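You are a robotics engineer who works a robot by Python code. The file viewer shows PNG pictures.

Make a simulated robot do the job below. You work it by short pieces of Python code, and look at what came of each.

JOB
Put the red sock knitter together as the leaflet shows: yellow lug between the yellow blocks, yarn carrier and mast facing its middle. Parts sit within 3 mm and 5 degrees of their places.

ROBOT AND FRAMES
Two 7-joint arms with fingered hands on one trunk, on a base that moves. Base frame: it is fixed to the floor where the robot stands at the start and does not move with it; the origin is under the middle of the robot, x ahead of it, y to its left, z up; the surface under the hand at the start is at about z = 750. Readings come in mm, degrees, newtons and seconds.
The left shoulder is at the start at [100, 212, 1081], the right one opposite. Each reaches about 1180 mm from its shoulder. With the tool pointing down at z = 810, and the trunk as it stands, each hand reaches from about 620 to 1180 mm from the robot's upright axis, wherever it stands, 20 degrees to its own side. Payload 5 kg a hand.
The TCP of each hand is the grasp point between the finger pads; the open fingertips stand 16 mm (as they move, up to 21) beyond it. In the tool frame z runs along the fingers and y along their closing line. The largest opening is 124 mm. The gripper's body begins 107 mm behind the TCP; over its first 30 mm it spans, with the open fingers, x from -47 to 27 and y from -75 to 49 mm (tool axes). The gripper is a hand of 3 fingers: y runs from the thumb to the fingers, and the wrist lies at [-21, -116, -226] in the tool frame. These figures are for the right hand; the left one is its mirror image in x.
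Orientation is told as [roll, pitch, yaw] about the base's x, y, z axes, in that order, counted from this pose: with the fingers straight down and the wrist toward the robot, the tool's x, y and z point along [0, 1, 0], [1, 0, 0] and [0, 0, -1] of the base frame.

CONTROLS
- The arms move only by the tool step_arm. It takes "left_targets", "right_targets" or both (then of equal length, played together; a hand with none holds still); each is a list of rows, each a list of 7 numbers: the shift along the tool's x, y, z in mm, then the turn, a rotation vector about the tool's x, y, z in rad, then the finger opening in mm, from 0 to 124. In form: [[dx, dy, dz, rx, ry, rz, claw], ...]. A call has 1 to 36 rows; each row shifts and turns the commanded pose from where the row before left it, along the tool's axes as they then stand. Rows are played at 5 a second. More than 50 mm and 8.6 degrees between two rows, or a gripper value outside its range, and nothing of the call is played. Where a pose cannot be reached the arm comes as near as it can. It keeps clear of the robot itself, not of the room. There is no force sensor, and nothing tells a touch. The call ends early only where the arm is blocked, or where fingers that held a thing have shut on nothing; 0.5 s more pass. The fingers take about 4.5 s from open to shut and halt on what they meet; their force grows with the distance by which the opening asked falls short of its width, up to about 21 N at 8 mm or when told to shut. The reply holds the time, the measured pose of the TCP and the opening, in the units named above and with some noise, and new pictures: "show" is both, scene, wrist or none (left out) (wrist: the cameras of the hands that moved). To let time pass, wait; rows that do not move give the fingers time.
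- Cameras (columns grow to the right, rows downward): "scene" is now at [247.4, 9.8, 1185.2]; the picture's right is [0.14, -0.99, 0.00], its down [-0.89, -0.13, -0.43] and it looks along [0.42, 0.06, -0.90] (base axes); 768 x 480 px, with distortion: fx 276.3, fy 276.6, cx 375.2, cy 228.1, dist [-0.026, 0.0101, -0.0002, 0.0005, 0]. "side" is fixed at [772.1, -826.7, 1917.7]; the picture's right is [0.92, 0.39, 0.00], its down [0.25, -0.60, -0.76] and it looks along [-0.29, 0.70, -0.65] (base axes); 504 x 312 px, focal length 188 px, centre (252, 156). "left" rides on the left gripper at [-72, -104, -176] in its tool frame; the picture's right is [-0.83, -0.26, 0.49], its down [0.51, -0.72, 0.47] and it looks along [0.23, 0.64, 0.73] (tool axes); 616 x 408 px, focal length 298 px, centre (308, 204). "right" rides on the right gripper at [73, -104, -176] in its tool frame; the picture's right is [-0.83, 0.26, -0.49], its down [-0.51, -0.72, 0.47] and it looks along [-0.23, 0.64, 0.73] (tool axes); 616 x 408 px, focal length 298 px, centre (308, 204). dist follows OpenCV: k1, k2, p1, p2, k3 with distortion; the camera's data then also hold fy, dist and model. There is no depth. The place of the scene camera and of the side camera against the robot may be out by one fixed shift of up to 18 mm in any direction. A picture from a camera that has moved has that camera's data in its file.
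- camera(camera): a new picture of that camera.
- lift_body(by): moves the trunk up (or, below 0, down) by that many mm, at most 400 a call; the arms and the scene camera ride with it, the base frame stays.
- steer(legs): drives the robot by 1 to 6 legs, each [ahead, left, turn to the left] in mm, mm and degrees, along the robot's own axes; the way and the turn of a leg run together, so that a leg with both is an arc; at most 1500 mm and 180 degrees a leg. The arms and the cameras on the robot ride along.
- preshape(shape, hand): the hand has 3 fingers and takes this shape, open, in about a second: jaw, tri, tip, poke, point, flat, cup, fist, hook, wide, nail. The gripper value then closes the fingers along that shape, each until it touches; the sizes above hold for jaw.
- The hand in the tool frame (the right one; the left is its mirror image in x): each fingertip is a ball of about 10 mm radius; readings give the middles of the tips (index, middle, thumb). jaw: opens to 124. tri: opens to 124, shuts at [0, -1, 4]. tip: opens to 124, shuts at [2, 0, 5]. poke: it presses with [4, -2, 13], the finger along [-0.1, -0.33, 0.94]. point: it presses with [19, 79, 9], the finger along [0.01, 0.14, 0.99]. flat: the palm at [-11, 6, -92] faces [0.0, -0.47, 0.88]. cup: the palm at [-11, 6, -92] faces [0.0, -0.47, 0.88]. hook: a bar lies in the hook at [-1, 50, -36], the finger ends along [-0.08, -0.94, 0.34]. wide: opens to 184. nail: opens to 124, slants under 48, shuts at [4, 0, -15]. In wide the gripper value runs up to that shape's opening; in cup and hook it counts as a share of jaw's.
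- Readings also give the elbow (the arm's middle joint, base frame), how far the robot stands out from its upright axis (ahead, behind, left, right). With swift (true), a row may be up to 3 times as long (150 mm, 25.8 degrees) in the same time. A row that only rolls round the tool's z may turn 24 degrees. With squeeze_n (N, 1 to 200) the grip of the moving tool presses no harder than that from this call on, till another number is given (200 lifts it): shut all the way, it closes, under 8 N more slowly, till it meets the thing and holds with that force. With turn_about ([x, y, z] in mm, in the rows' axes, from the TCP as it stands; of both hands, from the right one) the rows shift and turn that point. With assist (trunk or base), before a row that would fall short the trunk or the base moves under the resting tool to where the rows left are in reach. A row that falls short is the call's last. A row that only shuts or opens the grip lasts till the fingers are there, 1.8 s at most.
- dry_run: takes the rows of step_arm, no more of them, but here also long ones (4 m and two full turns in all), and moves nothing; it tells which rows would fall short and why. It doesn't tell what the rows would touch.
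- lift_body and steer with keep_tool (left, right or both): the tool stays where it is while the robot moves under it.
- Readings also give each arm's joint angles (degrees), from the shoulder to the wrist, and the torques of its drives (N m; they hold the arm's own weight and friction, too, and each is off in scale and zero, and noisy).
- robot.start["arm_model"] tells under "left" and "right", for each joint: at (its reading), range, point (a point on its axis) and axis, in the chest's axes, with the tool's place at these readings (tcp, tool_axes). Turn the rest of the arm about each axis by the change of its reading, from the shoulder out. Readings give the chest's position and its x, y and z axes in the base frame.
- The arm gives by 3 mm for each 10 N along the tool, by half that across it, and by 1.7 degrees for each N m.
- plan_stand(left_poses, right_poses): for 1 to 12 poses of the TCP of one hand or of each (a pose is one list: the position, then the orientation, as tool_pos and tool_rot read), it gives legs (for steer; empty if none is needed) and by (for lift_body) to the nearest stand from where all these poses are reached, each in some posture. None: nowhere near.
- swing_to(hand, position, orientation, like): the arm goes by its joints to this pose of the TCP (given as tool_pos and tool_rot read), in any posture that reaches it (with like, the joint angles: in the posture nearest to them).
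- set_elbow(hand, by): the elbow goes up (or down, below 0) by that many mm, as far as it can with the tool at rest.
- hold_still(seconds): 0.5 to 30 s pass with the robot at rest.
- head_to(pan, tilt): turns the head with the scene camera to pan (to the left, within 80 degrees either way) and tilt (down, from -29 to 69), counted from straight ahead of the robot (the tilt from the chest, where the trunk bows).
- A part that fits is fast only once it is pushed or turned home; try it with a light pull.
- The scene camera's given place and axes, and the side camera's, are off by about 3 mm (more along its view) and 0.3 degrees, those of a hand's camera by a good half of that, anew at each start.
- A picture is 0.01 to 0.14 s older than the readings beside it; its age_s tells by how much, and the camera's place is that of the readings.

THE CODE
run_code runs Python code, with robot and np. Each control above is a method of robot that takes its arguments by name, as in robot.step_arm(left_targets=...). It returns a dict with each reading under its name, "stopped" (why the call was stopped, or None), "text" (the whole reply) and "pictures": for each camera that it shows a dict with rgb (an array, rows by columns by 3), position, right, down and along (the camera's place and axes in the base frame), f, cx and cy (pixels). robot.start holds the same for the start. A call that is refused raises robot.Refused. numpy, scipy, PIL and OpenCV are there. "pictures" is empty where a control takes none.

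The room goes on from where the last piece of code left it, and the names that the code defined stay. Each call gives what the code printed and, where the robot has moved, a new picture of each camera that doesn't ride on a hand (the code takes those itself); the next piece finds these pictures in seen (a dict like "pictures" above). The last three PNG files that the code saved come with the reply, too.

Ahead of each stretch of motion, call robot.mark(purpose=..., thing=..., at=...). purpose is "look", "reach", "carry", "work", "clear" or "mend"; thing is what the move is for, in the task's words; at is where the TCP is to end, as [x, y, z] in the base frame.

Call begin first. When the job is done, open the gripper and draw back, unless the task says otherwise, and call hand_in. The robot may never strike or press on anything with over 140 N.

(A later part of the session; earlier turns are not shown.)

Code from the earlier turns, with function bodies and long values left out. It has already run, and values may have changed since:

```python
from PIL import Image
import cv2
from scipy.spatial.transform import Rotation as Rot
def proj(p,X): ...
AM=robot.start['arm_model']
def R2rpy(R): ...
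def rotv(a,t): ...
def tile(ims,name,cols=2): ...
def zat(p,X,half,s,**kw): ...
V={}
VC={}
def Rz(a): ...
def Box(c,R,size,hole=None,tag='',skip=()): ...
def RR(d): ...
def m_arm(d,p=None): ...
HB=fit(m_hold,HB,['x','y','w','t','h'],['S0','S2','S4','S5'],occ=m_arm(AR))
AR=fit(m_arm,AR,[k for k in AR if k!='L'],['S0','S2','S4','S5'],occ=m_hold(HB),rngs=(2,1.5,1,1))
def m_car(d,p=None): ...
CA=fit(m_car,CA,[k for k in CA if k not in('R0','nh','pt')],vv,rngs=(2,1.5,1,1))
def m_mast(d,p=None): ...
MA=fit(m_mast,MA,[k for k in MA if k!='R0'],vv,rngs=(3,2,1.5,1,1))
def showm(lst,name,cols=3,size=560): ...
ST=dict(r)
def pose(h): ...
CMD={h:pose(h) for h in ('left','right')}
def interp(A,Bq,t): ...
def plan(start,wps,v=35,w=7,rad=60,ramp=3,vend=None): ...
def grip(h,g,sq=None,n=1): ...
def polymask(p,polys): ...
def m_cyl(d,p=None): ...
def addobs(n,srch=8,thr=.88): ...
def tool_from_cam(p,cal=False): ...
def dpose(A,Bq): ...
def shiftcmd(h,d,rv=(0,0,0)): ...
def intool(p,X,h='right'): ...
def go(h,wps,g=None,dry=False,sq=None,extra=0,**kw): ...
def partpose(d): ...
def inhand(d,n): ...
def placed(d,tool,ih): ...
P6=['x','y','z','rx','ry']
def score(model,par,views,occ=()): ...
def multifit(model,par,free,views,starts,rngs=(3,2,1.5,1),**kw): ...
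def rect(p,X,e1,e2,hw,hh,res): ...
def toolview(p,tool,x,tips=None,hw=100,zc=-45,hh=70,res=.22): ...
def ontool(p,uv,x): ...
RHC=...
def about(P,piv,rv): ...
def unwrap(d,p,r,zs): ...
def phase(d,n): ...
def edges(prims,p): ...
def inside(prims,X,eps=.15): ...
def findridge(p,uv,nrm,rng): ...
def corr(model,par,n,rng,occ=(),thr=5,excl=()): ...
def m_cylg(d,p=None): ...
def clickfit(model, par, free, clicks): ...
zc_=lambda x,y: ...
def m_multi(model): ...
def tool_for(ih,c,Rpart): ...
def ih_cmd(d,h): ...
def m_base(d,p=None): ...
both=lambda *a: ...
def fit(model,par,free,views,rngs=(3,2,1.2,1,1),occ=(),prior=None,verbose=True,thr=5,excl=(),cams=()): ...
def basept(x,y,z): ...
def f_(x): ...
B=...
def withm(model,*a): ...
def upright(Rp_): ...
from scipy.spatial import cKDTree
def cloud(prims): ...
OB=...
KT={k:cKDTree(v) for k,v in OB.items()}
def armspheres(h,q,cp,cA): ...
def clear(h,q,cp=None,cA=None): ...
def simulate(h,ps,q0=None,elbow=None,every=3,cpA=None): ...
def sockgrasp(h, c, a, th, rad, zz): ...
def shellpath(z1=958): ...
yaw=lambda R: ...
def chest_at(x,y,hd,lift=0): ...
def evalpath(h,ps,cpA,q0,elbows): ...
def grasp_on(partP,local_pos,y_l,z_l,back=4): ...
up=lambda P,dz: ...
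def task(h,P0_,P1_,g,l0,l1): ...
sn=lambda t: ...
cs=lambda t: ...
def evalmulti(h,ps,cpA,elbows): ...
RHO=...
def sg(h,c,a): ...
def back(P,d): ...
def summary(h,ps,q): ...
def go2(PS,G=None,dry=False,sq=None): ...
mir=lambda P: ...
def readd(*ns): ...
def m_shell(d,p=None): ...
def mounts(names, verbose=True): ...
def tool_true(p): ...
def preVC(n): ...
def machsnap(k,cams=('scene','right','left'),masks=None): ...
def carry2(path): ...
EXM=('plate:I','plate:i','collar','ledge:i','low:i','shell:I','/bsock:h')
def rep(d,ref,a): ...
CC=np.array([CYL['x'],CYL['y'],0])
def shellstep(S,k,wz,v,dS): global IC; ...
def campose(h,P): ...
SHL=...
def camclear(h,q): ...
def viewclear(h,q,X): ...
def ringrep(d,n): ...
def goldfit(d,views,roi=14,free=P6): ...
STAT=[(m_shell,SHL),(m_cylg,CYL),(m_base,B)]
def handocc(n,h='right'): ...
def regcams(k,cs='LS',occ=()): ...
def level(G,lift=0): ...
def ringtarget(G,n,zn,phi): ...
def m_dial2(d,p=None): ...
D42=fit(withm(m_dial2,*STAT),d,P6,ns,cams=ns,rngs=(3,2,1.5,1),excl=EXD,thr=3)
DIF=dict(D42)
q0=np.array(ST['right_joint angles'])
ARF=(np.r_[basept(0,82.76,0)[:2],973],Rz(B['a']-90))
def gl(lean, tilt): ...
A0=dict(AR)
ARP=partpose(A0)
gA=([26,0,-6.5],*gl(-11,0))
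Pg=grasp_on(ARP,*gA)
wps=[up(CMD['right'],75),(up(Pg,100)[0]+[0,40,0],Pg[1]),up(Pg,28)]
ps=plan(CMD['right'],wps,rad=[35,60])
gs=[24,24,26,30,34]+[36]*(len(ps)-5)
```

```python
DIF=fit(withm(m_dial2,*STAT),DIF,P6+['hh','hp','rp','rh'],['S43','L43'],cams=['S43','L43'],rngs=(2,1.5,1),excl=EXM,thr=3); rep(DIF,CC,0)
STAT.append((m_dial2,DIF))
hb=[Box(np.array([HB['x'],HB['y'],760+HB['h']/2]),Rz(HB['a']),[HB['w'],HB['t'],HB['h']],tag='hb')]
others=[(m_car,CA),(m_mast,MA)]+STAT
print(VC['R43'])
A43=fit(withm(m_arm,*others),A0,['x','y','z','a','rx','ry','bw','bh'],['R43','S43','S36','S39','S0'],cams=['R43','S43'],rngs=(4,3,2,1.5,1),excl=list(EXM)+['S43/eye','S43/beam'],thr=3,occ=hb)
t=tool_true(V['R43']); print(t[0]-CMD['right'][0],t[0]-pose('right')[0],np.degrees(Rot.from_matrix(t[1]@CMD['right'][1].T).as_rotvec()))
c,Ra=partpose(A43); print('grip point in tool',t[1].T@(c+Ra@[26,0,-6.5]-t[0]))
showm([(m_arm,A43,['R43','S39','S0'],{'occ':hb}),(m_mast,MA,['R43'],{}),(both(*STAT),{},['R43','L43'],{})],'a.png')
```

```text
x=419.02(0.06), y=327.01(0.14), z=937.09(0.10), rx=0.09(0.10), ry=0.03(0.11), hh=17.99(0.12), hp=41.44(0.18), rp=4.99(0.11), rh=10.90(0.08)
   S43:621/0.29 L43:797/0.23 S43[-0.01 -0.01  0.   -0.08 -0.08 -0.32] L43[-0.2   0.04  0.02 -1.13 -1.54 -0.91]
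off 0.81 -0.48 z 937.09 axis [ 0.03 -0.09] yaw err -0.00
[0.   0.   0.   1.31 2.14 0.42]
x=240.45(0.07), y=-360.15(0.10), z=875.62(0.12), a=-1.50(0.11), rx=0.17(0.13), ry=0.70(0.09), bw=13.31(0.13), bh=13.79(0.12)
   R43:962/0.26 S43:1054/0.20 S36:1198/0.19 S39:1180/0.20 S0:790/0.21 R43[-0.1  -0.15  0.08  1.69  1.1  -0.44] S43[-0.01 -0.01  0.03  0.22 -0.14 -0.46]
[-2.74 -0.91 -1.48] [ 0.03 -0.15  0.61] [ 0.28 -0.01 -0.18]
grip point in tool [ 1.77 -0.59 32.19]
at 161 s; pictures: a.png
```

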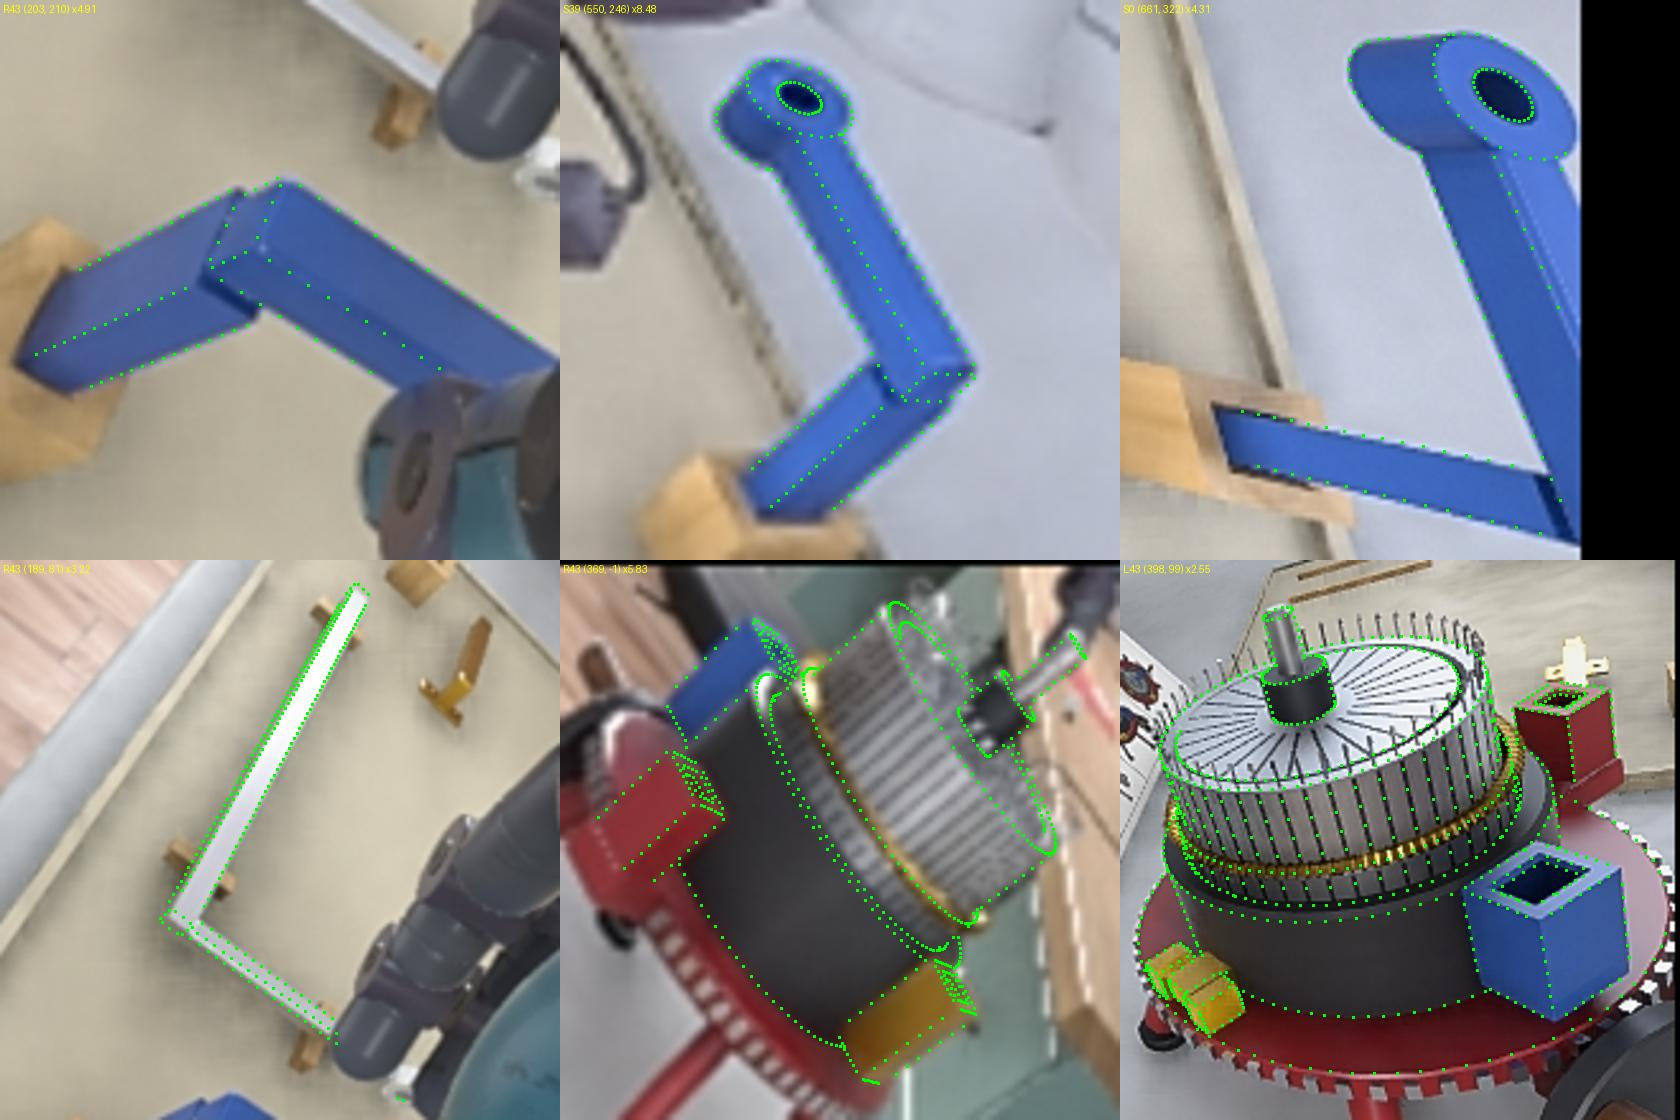

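```python
CMD['right']=(t[0],Rz(-.2)@CMD['right'][1])
A1=dict(A43); A1['z']=876.2; A1['y']=-359.8
Pg=grasp_on(partpose(A1),*gA)
go('right',[Pg],v=12,ramp=1)
ns=machsnap(44)
A44=fit(withm(m_arm,*others),A43,['x','y','z','a','rx','ry'],['R44','R43','S36','S39','S0'],cams=['R44','S44','L44'],rngs=(3,2,1.5,1),excl=list(EXM),thr=3,occ=hb)
regcams(44,'LS')
t=tool_true(V['R44']); c,Ra=partpose(A44); print('grip point in tool',t[1].T@(c+Ra@[26,0,-6.5]-t[0]))
tips=[t[0]+t[1]@np.array(x) for x in ST['right_fingertips']]
tile([zat(V[n],Pg[0],h,s_,grid=0,pts=tips) for n,h,s_ in (('S44',35,8),('R44',93,3),('L44',28,10))],'a.png',3)
```

```text
right t 162.0 stop None pos [ 267.  -361.   873.1] rot [-10.4, 0.1, 88.3] w 35.4 | meas-cmd [ 1.35 -0.55 -0.22] [-0.26 -0.1  -0.2 ]
   tips [[9.1, 28.2, 5.4], [-16.2, 28.2, 5.5], [-0.1, -29.2, 3.6]] q [69.0, 85.8, -64.9, 102.3, 121.7, -55.9, -92.6] elbow [-166.7, -564.8, 1242.2] tq [10.27, 7.73, 14.15, -0.26, 1.16, 0.14, 0.39]
x=240.40(0.05), y=-360.17(0.06), z=875.62(0.06), a=-1.43(0.09), rx=0.17(0.10), ry=0.65(0.07)
   R44:893/0.26 R43:962/0.26 S36:1197/0.19 S39:1180/0.20 S0:791/0.20 R44[-0.08 -0.16  0.06  1.75  2.59 -0.97] S44[ 0.   -0.01 -0.    0.12 -0.01 -0.14] L44[-0.12 -0.05  0.09 -0.69 -1.2   0.16]
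   L44:803/0.26 S44:618/0.26 L44[-0.21  0.05  0.03 -1.24 -1.38 -1.  ] S44[-0.02 -0.01  0.01 -0.17 -0.04 -0.36]
grip point in tool [ 0.14 -1.26  4.26]
at 162 s; pictures: scene, side, a.png
```

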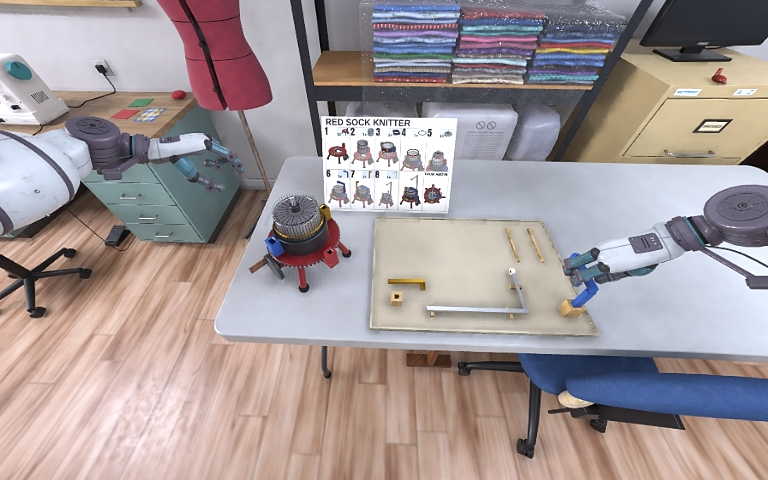

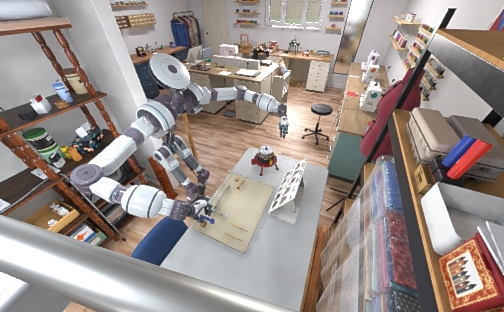

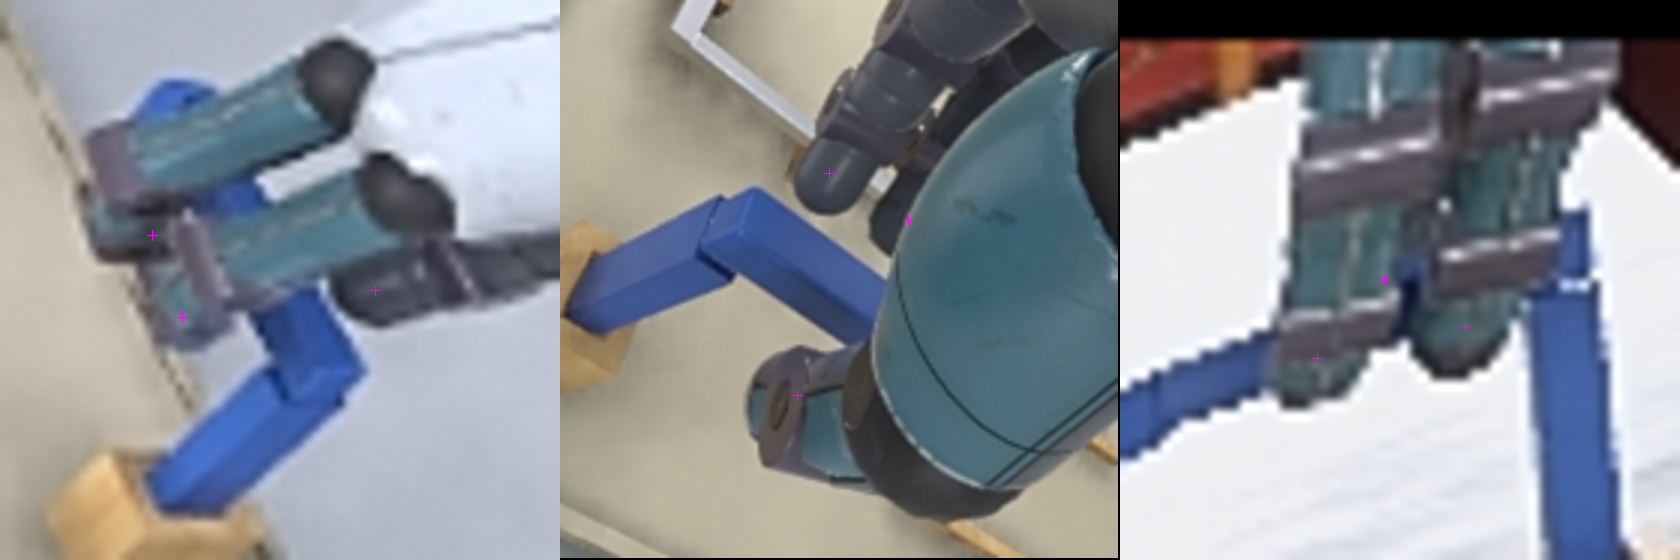

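```python
P=(CMD['right'][0]+CMD['right'][1]@[0,-.6,0],CMD['right'][1])
go2({'right':[P,P]},{'right':[30,0]},sq=200)
ns=machsnap(45)
A45=fit(withm(m_arm,*others),A44,['x','y','z','a','rx','ry'],['R45','S45'],cams=['R45','S45'],rngs=(3,2,1.5,1),excl=list(EXM)+['S45/eye','S45/beam'],thr=3,occ=hb,prior={'z':(A44['z'],.5)})
t=tool_true(V['R45']); c,Ra=partpose(A45); print('grip point in tool',t[1].T@(c+Ra@[26,0,-6.5]-t[0]))
tips=[t[0]+t[1]@np.array(x) for x in ST['right_fingertips']]; print([Ra.T@(x-c) for x in tips])
tile([zat(V[n],Pg[0],h,s_,grid=0,pts=tips) for n,h,s_ in (('S45',35,8),('R45',93,3),('L45',28,10))],'a.png',3)
```

```text
right t 164.3 stop None pos [ 266.5 -362.   873.2] rot [-10.4, 0.1, 88.3] w 8.8 | meas-cmd [ 0.87 -0.95 -0.11] [-0.26 -0.1  -0.2 ]
   tips [[7.6, 13.6, 5.5], [-14.9, 12.6, 4.6], [0.2, -15.1, 3.0]] q [69.0, 85.9, -64.9, 102.3, 121.8, -55.9, -92.7] elbow [-165.5, -564.2, 1244.8] tq [9.97, 7.76, 14.39, -1.24, 1.29, 0.16, 0.3]
x=239.54(0.19), y=-358.25(0.24), z=877.05(0.33), a=-1.75(0.27), rx=-0.20(0.25), ry=0.83(0.19)
   R45:889/0.26 S45:1060/0.21 R45[ 0.09 -0.04  0.04  0.51  3.92  1.11] S45[-0.01 -0.    0.03  0.33 -0.24 -0.69]
grip point in tool [ 0.17 -0.93  5.03]
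[array([18.8 , 14.54, -8.38]), array([40.69, 13.53, -3.08]), array([ 25.58, -14.17,  -4.55])]
at 164 s; pictures: scene, side, a.png
```

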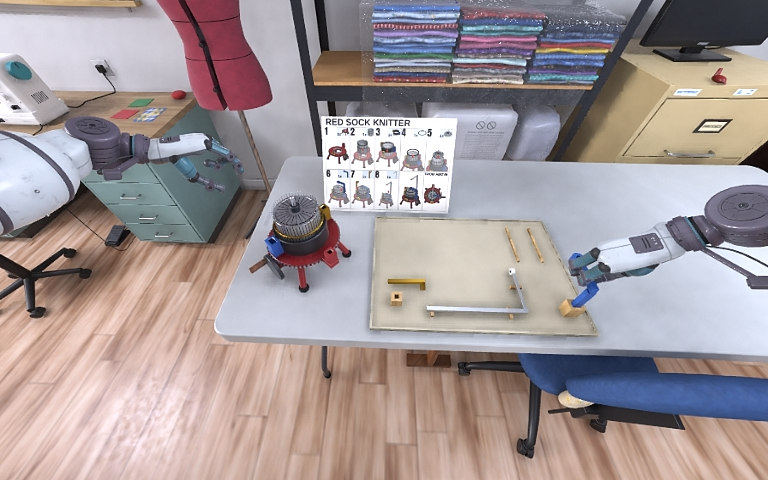

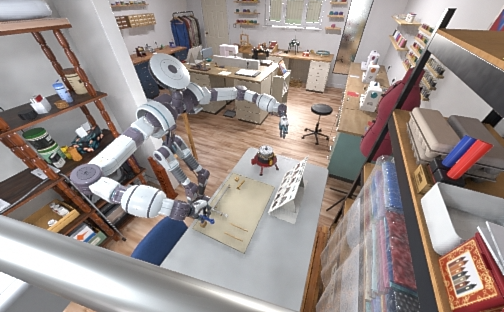

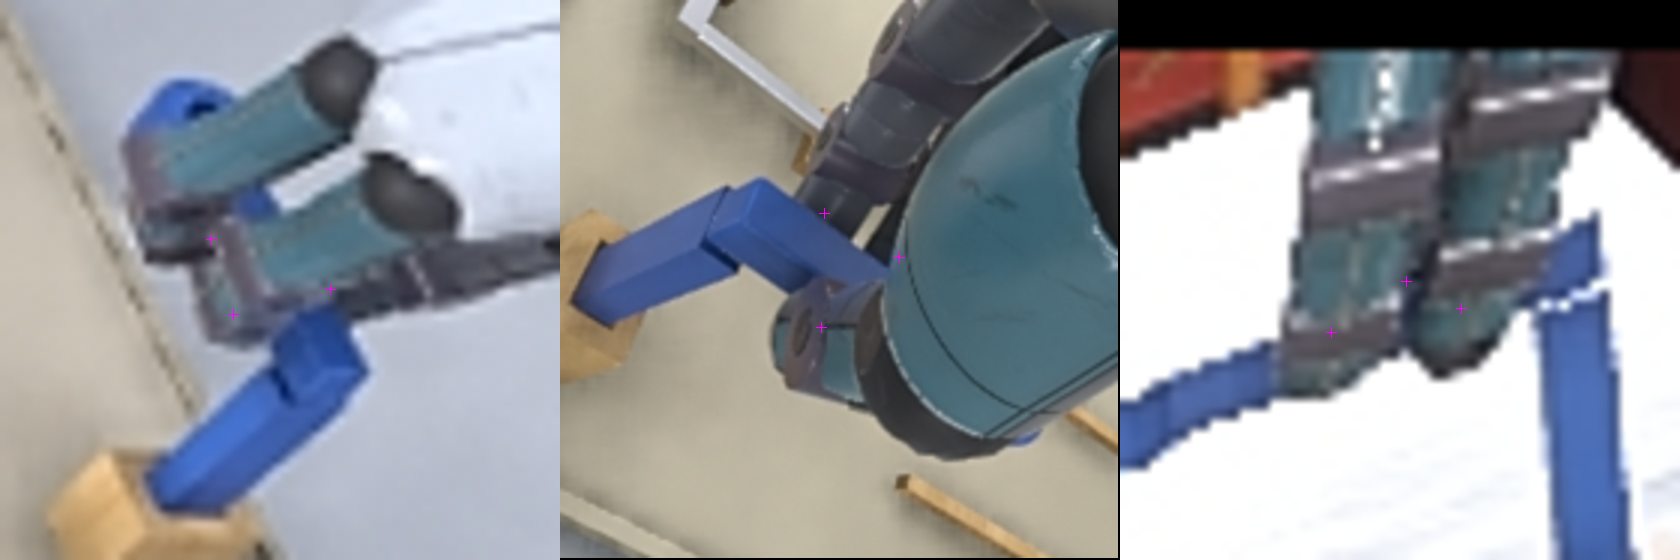

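```python
Pp=grasp_on(ARF,*gA)
robot.mark(purpose='carry',thing='blue arm',at=[float(x) for x in Pp[0]])
go('right',[(CMD['right'][0]+[.5,0,55],CMD['right'][1])],v=11,ramp=2)
ns=machsnap(46)
d=dict(A44); d['z']+=54; d['L']=116
showm([(m_arm,d,ns,{'pad':20})],'a.png',size=640)
```

```text
right t 166.2 stop None pos [ 266.4 -361.9  928.3] rot [-10.5, 0.2, 88.3] w 8.5 | meas-cmd [ 0.27 -0.85 -0.01] [-0.36 -0.2  -0.2 ]
   tips [[7.6, 13.6, 5.5], [-14.9, 12.6, 4.6], [0.2, -15.1, 3.0]] q [71.1, 88.0, -61.5, 104.7, 122.1, -60.0, -89.0] elbow [-180.0, -567.5, 1257.7] tq [10.02, 7.16, 14.27, -1.04, 1.26, 0.11, 0.34]
at 166 s; pictures: scene, side, a.png
```

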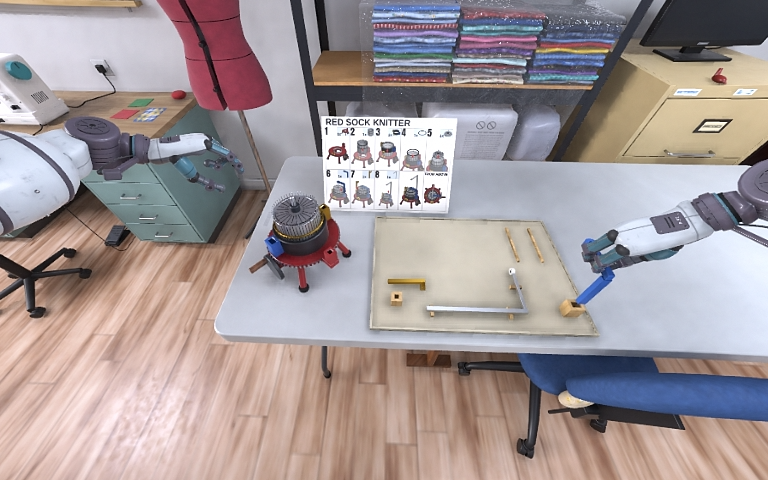

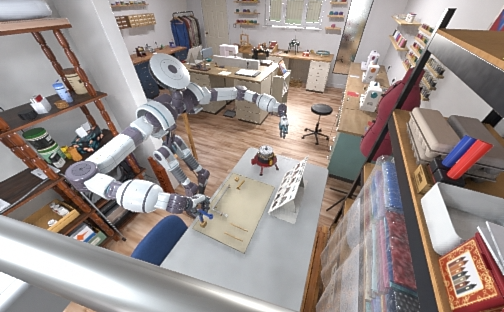

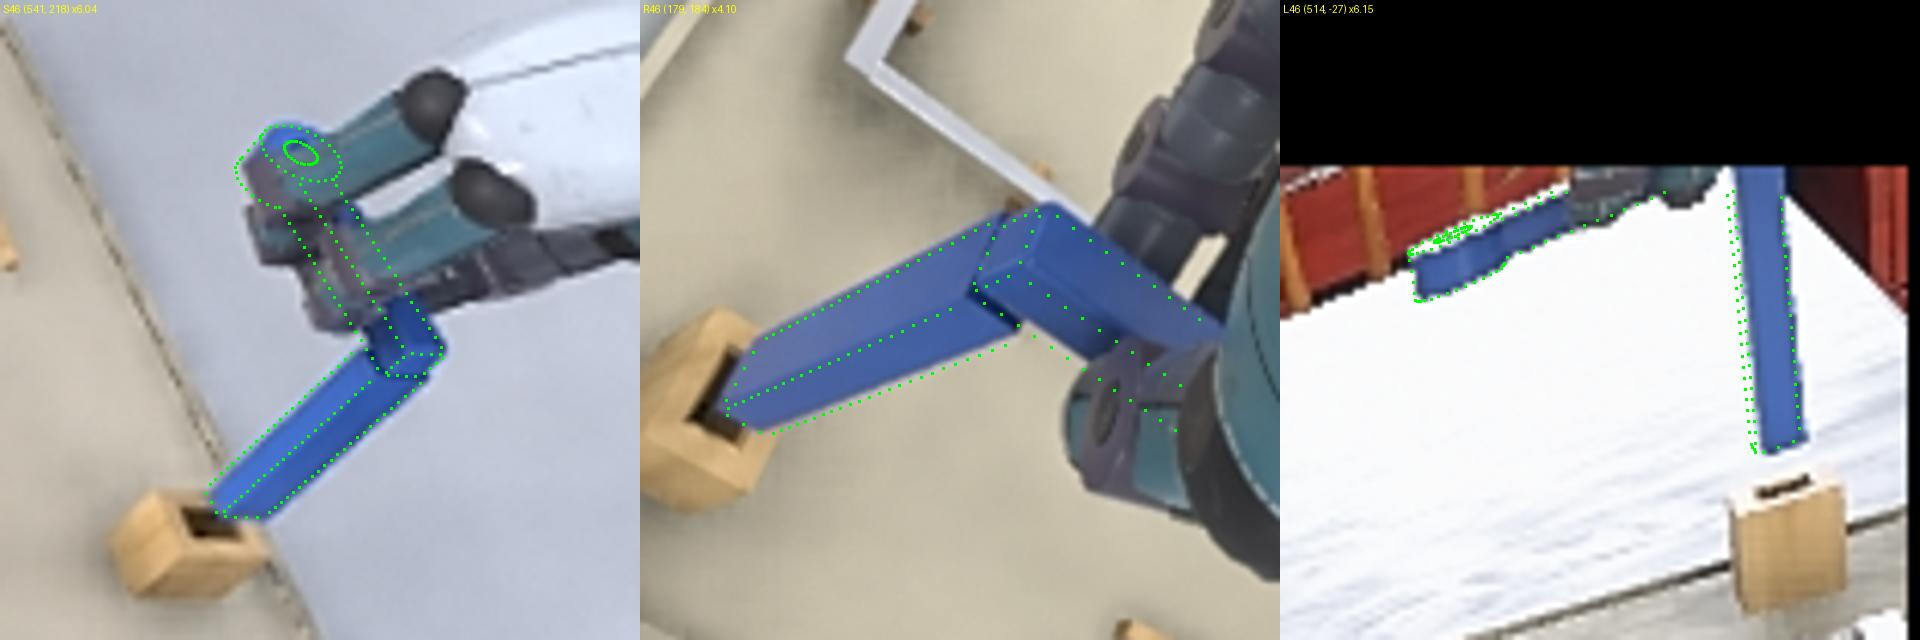

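```python
polymask(V['R46'],[RHC])
A46=fit(withm(m_arm,*others),d,['x','y','z','a','rx','ry','L'],ns,cams=ns,rngs=(3,2,1.5,1),excl=list(EXM)+['S46/eye','S46/beam','L46/beam','L46/eye'],thr=3,prior={'z':(d['z']+1,1)})
t=tool_true(V['R46']); c,Ra=partpose(A46); print('grip point in tool',t[1].T@(c+Ra@[26,0,-6.5]-t[0]))
ic=ih_cmd(A46,'right')
Rs,cS=RR(SHL); BS=cS+Rs@[0,82.76,50]; YS=cS+Rs@[0,-80.73,50]; print(BS,YS,yaw(Rs))
aA=yaw(Rs)-90
Ph=tool_for(ic,[BS[0],BS[1],890.6+10+A46['L']],Rz(aA)); print(Ph[0],R2rpy(Ph[1]))
w1=(CMD['right'][0]+[5,60,70],CMD['right'][1]); w2=(Ph[0]+[-25,-15,75],Ph[1])
wps=[w1,w2,up(Ph,25),Ph]
ps=plan(CMD['right'],wps,rad=[70,50,12])
OB['bluearm']=cloud(hb); KT['bluearm']=cKDTree(OB['bluearm'])
def partclear(model,d,ic,ps,skip=()):
    o=[]
    for P in ps:
        C=cloud(model(placed(d,P,ic))); o.append(min(round(t_.query(C)[0].min()) for k,t_ in KT.items() if k not in skip))
    return o
print(partclear(m_arm,A46,ic,ps)); print(summary('right',ps,np.array(ST['right_joint angles']))[:2])
go2({'right':ps},dry=True)
```

```text
x=239.79(0.13), y=-358.87(0.19), z=933.88(0.38), a=-2.67(0.16), rx=-0.24(0.10), ry=1.18(0.08), L=118.27(0.49)
   S46:1089/0.19 R46:1006/0.29 L46:1065/0.29 S46[-0.02  0.    0.04  0.31 -0.2  -0.64] R46[ 0.11  0.01 -0.07  1.34  3.28  2.19] L46[-0.27 -0.01  0.16 -0.72 -0.84 -1.57]
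grip point in tool [ 0.29 -1.77  4.18]
[357.58 383.88 890.6 ] [477.63 272.89 890.6 ] 47.24322448309546
[ 376.43  365.2  1013.84] [-11.46  -0.43  48.42]
[23, 36, 54, 81, 110, 130, 134, 139, 144, 148, 145, 140, 137, 136, 141, 128, 104, 88, 82, 59, 39, 31, 30, 22, 19, 18, 10]
((17, 4, 11), (120, 'dial', 22, 26))
27 rows: every row is in reach
right fingertips at the last pose, as now bent (base frame): [[379.0, 379.0, 1007.0], [396.0, 364.0, 1011.0], [366.0, 353.0, 1010.0]]
at 166 s; pictures: scene, side
```

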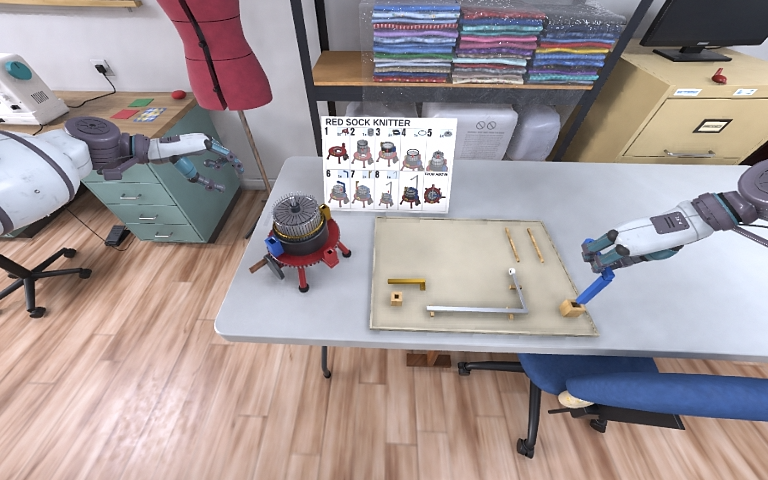

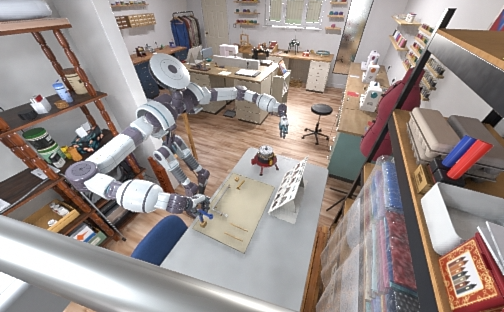

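```python
go2({'right':ps})
ns=machsnap(47,masks={'R':[RHC]})
regcams(47,'LSR',occ=m_arm(placed(A46,CMD['right'],ic)))
d=placed(A46,CMD['right'],ic)
showm([(m_arm,d,ns,{'pad':30})],'a.png',size=660)
```

```text
right t 172.0 stop None pos [ 375.5  365.  1014. ] rot [-11.6, -0.2, 48.6] w 8.1 | meas-cmd [-0.93 -0.2   0.16] [-0.26  0.05  0.18]
   tips [[8.9, 12.1, 4.8], [-15.8, 13.5, 4.9], [0.2, -15.1, 3.0]] q [97.4, 10.1, -77.8, 101.8, 44.7, -79.1, 35.8] elbow [233.7, -138.3, 1156.4] tq [27.1, -13.63, 14.76, 3.31, -0.92, 0.64, 0.32]
   L47:657/0.24 S47:621/0.26 R47:418/0.27 L47[-0.2   0.04  0.05 -1.19 -1.46 -1.14] S47[-0.   -0.01 -0.   -0.06 -0.1  -0.34] R47[-0.04 -0.11 -0.04  1.45  0.46 -0.34]
at 172 s; pictures: scene, side, a.png
```

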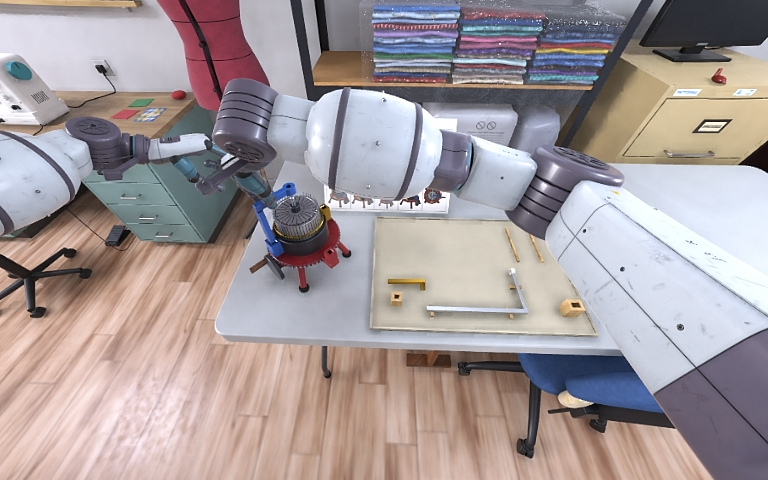

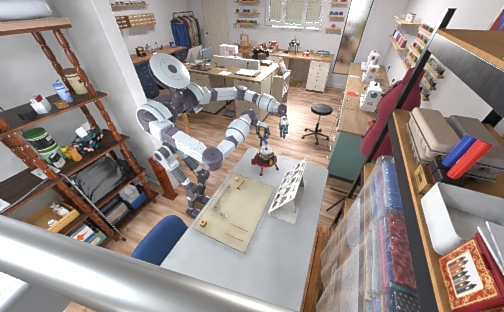

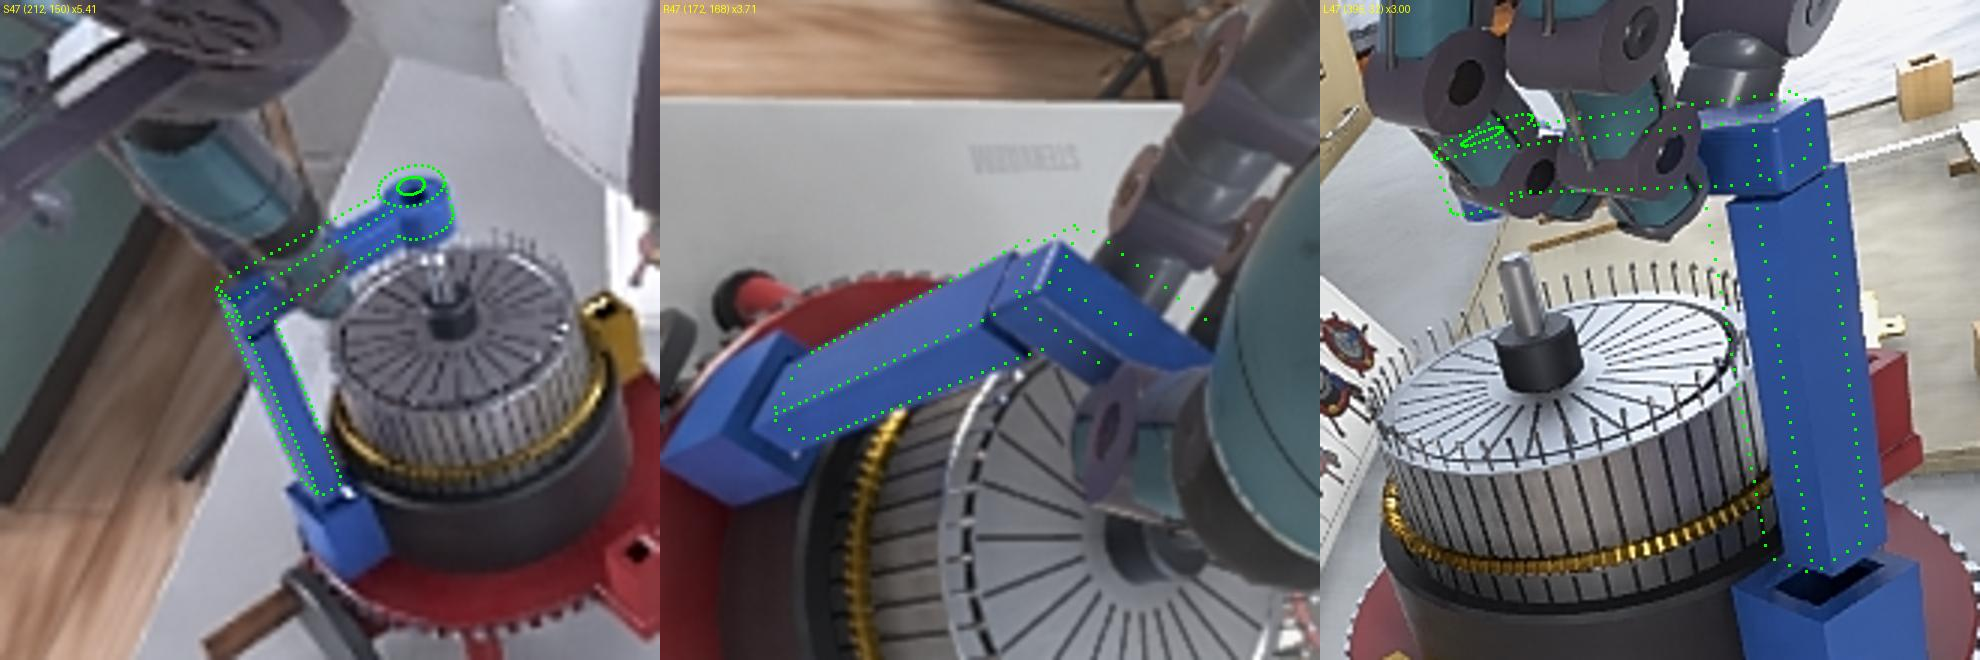

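```python
polymask(V['L47'],[mir(RHO),[(395,0),(570,0),(560,45),(548,62),(524,66),(526,105),(510,115),(455,104),(410,75)]])
polymask(V['S47'],[[(212,150),(262,150),(262,180),(276,196),(280,210),(266,211),(245,200),(212,200)]])
d2=dict(d); d2['x']-=4; d2['y']-=3; d2['z']-=1.5
A47=fit(withm(m_arm,*STAT),d2,P6+['a'],ns,rngs=(5,3,2),excl=EXM,thr=3)
A47=fit(withm(m_arm,*STAT),A47,P6+['a','L','pw','pt','bw','bh','bk'],ns,cams=ns,rngs=(2,1.5,1,1),excl=EXM,thr=3)
def armrep(A):
    c,Ra=partpose(A); f=c+Ra@[0,0,-A['L']]; e=c+Ra@[A['e'],0,-A['eh']]
    print('foot-socket (shell axes)',Rs.T@(f-BS),'eye-pin',Rs.T@(e-[DIF['x'],DIF['y'],DIF['z']+DIF['hp']])); rep(A,BS,aA)
armrep(A47)
t=tool_true(V['R47']); c,Ra=partpose(A47); print('grip point in tool',t[1].T@(c+Ra@[26,0,-6.5]-t[0]))
showm([(withm(m_arm,STAT[0],STAT[3]),A47,ns,{'box':(c+Ra@[20,0,-65],95)})],'a.png',size=660)
```

```text
x=354.17(0.04), y=382.28(0.05), z=1015.67(0.06), rx=0.15(0.05), ry=0.25(0.04), a=0.47(0.07)
   S47:839/0.34 R47:571/0.35 L47:804/0.30 
x=354.12(0.07), y=382.36(0.08), z=1015.57(0.09), rx=0.10(0.06), ry=0.21(0.05), a=0.53(0.08), L=117.79(0.18), pw=11.99(0.08), pt=18.09(0.09), bw=13.62(0.13), bh=14.80(0.13), bk=5.02(0.09)
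   S47:792/0.24 R47:528/0.26 L47:779/0.23 S47[-0.   -0.01 -0.   -0.07 -0.1  -0.41] R47[-0.04 -0.11 -0.04  1.5   0.45 -0.36] L47[-0.2   0.04  0.05 -1.19 -1.4  -1.16]
foot-socket (shell axes) [-3.62  1.97  7.18] eye-pin [-2.68  2.48 20.09]
off -3.47 -1.53 z 1015.57 axis [ 0.21 -0.1 ] yaw err 0.53
grip point in tool [ 0.17 -1.54  4.29]
at 172 s; pictures: a.png
```

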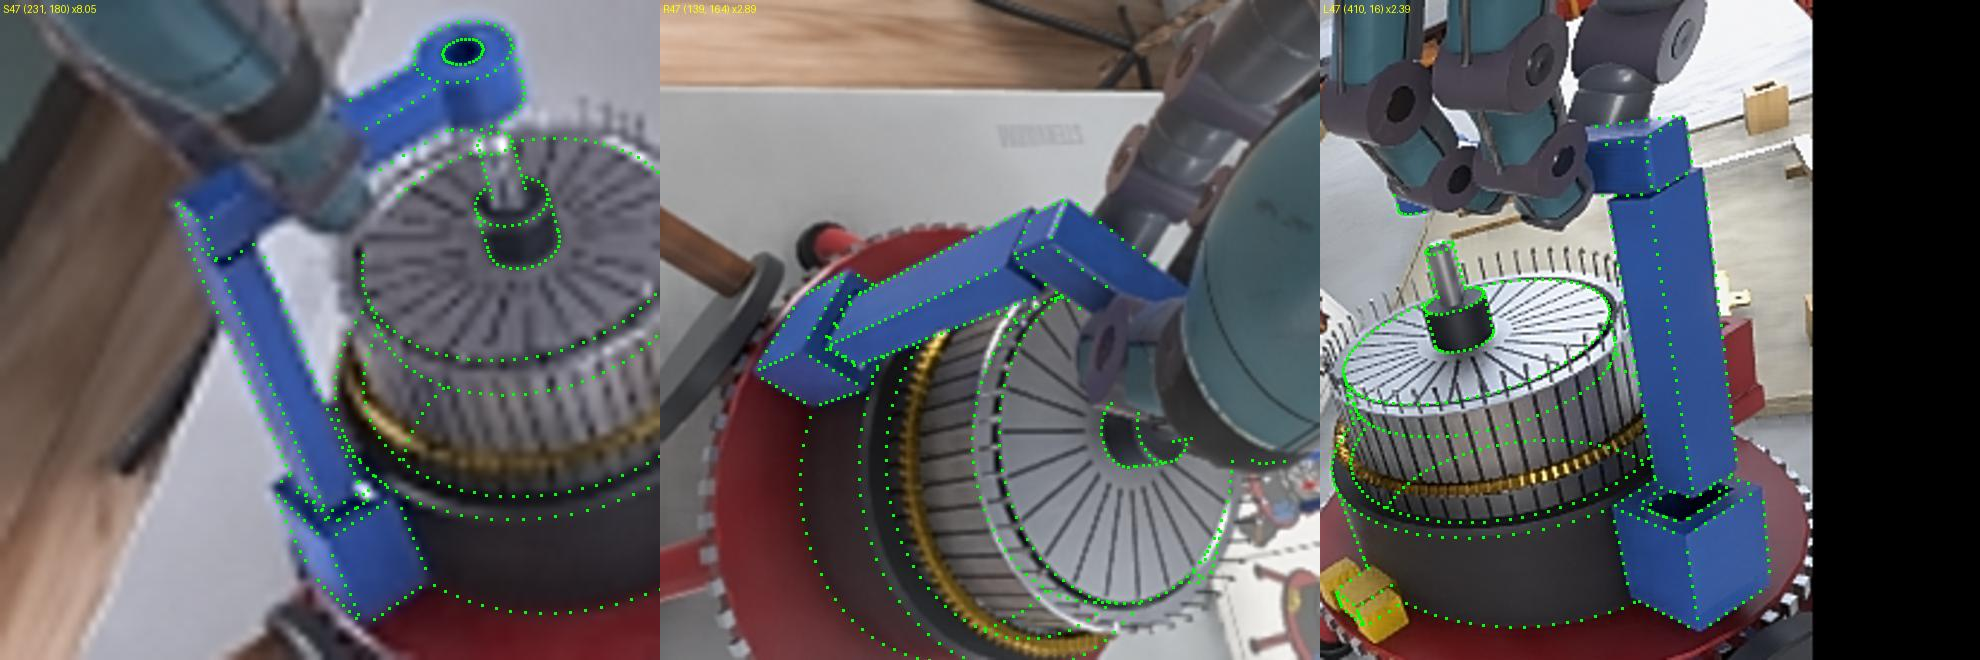

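```python
ic=ih_cmd(A47,'right')
go('right',[tool_for(ic,[BS[0],BS[1],890.6+1.5+A47['L']],Rz(aA))],v=4,ramp=1)
def handmask(n,h='right',extra=0):
    # mask the fingers of hand h in view n from the fingertip readings
    p=V[n]; t_,R_=CMD[h]
    try: t_,R_=tool_true(V[h[0].upper()+n[1:]])
    except Exception: pass
    m=np.zeros(p['rgb'].shape[:2],np.uint8)
    for i,tp in enumerate(ST[h+'_fingertips']):
        tp=np.array(tp); sg=1 if i<2 else -1
        ch=[tp,tp+[0,sg*14,-12],tp+[0,sg*(34 if i<2 else 22),-35],tp+[0,sg*(30 if i<2 else 30),-95]]
        for a,b in zip(ch,ch[1:]):
            for s in np.linspace(0,1,8):
                X=t_+R_@(a+(b-a)*s); dist=(X-p['position'])@p['along']
                if dist<20: continue
                u,v=proj(p,X)[0]; cv2.circle(m,(int(u),int(v)),int((13+extra)*p['f']/dist),1,-1)
    p['mask']=(m>0) if p.get('mask') is None else (p['mask']|(m>0))
import cv2
def armfit(k,A):
    global ns
    ns=machsnap(k,masks={'R':[RHC]}); d=placed(A,CMD['right'],ic)
    for c in 'LS': handmask(c+str(k))
    regcams(k,'LSR',occ=m_arm(d))
    An=fit(withm(m_arm,*STAT),d,P6+['a'],ns,cams=ns,rngs=(3,2,1.5,1),excl=EXM,thr=3); armrep(An)
    c,Ra=partpose(An)
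    showm([(m_arm,An,ns,{'box':(c+Ra@[20,0,-55],95),'occ':both(*STAT)({},None)})],'a.png',size=660)
    return An
A48=armfit(48,A47)
```

```text
right t 173.0 stop None pos [ 379.   366.8 1008.9] rot [-12.1, -0.5, 48.1] w 8.0 | meas-cmd [-0.74  0.28  0.62] [-0.27 -0.31  0.21]
   tips [[8.9, 12.1, 4.8], [-15.8, 13.5, 4.9], [0.2, -15.1, 3.0]] q [97.1, 9.8, -78.1, 101.2, 43.6, -78.8, 36.1] elbow [236.3, -136.1, 1151.1] tq [27.16, -13.72, 14.75, 3.08, -0.92, 0.69, 0.32]
   L48:669/0.23 S48:614/0.24 R48:413/0.30 L48[-0.19  0.04  0.04 -1.08 -1.58 -1.03] S48[ 0.   -0.01 -0.01  0.   -0.09 -0.36] R48[-0.1  -0.18 -0.17  0.62 -0.32  0.22]
x=358.78(0.06), y=384.71(0.07), z=1010.62(0.08), rx=0.10(0.06), ry=-0.23(0.04), a=-0.12(0.09)
   S48:809/0.21 R48:534/0.28 L48:769/0.21 S48[ 0.   -0.01 -0.01  0.09 -0.17 -0.47] R48[-0.08 -0.17 -0.16  0.71 -0.17  0.19] L48[-0.19  0.04  0.04 -1.08 -1.55 -1.01]
foot-socket (shell axes) [ 1.88 -0.51  2.24] eye-pin [ 1.35  0.56 15.61]
off 1.19 0.83 z 1010.62 axis [-0.23 -0.1 ] yaw err -0.13
at 173 s; pictures: scene, side, a.png
```

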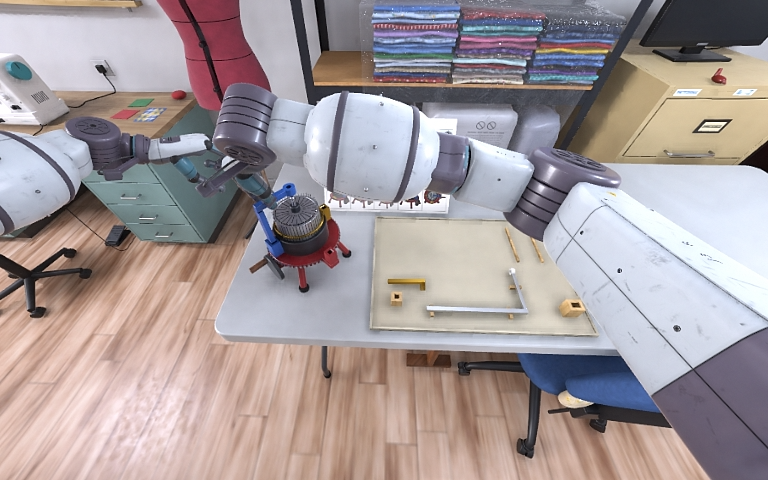

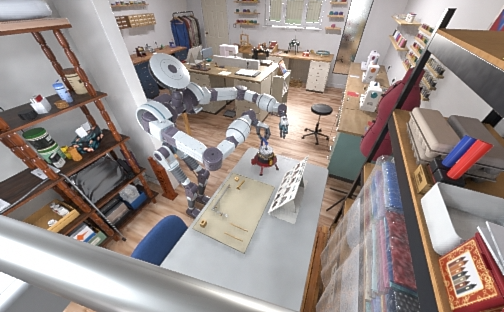

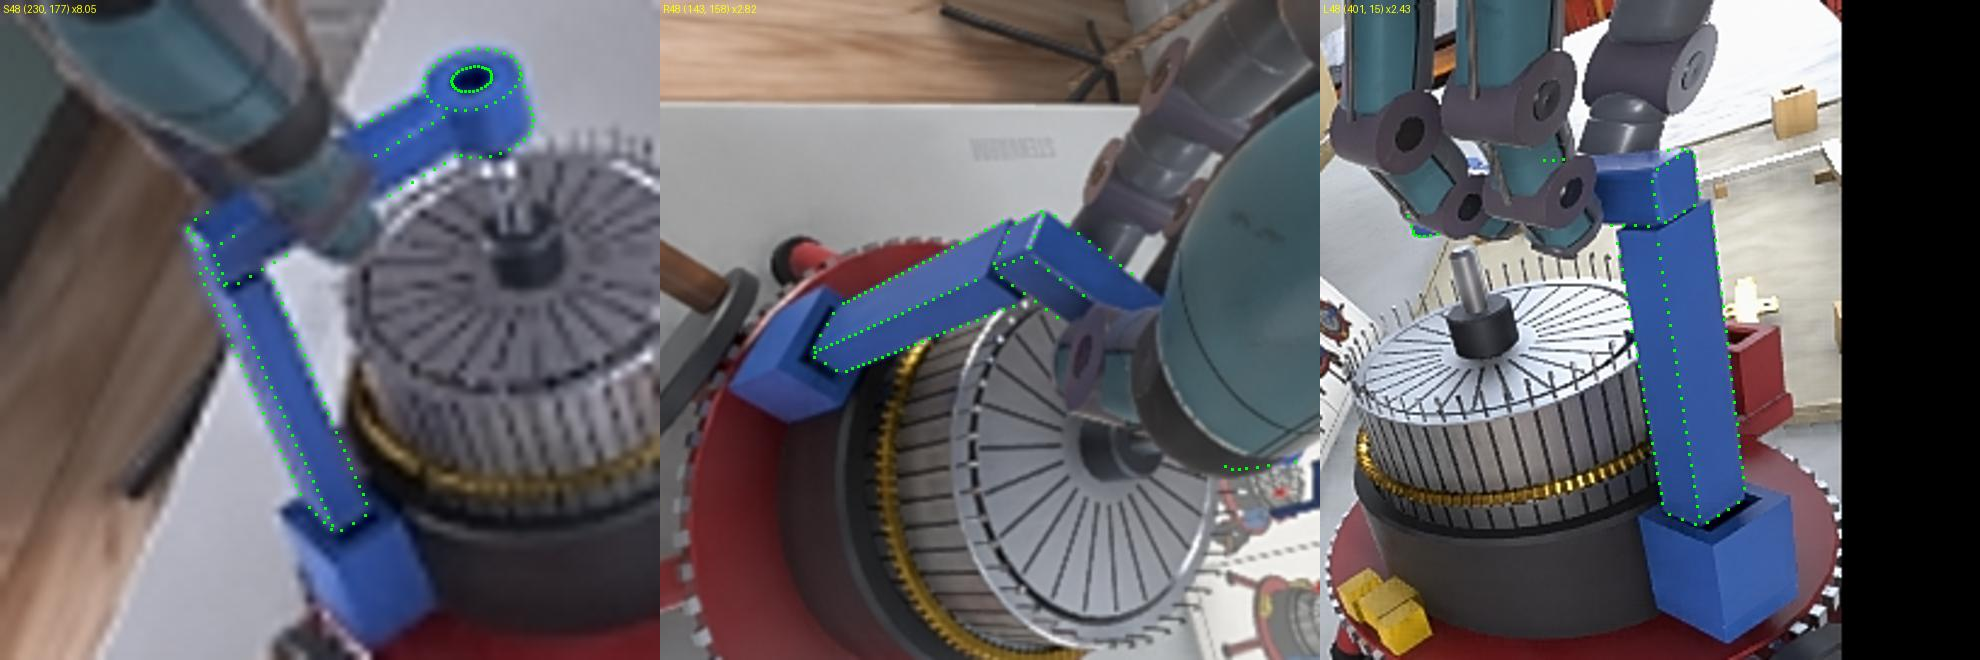

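```python
p,R=CMD['right']; dv=Rs@[-1.6,.25,0]
go2({'right':[(p+dv+[0,0,z],R) for z in (-.3,-1.5,-4,-7.5,-11,-14)]})
A49=armfit(49,A48)
```

```text
right t 174.7 stop None pos [378.5 365.4 994.4] rot [-12.1, -0.5, 48.1] w 8.0 | meas-cmd [ 0.03 -0.11  0.12] [-0.27 -0.31  0.21]
   tips [[8.9, 12.1, 4.8], [-15.8, 13.5, 4.9], [0.2, -15.1, 3.0]] q [96.0, 10.1, -78.7, 101.2, 42.5, -78.1, 36.3] elbow [229.6, -139.0, 1145.6] tq [26.86, -13.71, 15.06, 3.68, -0.92, 0.64, 0.3]
   L49:630/0.23 S49:554/0.26 R49:391/0.25 L49[-0.18  0.04  0.03 -1.01 -1.54 -0.98] S49[ 0.01 -0.01 -0.01  0.05 -0.   -0.48] R49[-0.03 -0.15 -0.16  1.54 -0.51 -1.22]
x=357.51(0.06), y=383.24(0.07), z=996.07(0.09), rx=0.35(0.07), ry=-0.05(0.05), a=-0.02(0.09)
   S49:744/0.22 R49:492/0.24 L49:724/0.21 S49[ 0.01 -0.01 -0.01  0.09 -0.08 -0.39] R49[-0.03 -0.15 -0.16  1.55 -0.47 -1.22] L49[-0.19  0.05  0.02 -1.05 -1.55 -1.05]
foot-socket (shell axes) [  0.07   0.02 -12.32] eye-pin [-0.42  0.57  0.63]
off -0.07 -0.65 z 996.07 axis [-0.05 -0.35] yaw err -0.02
at 175 s; pictures: scene, side, a.png
```

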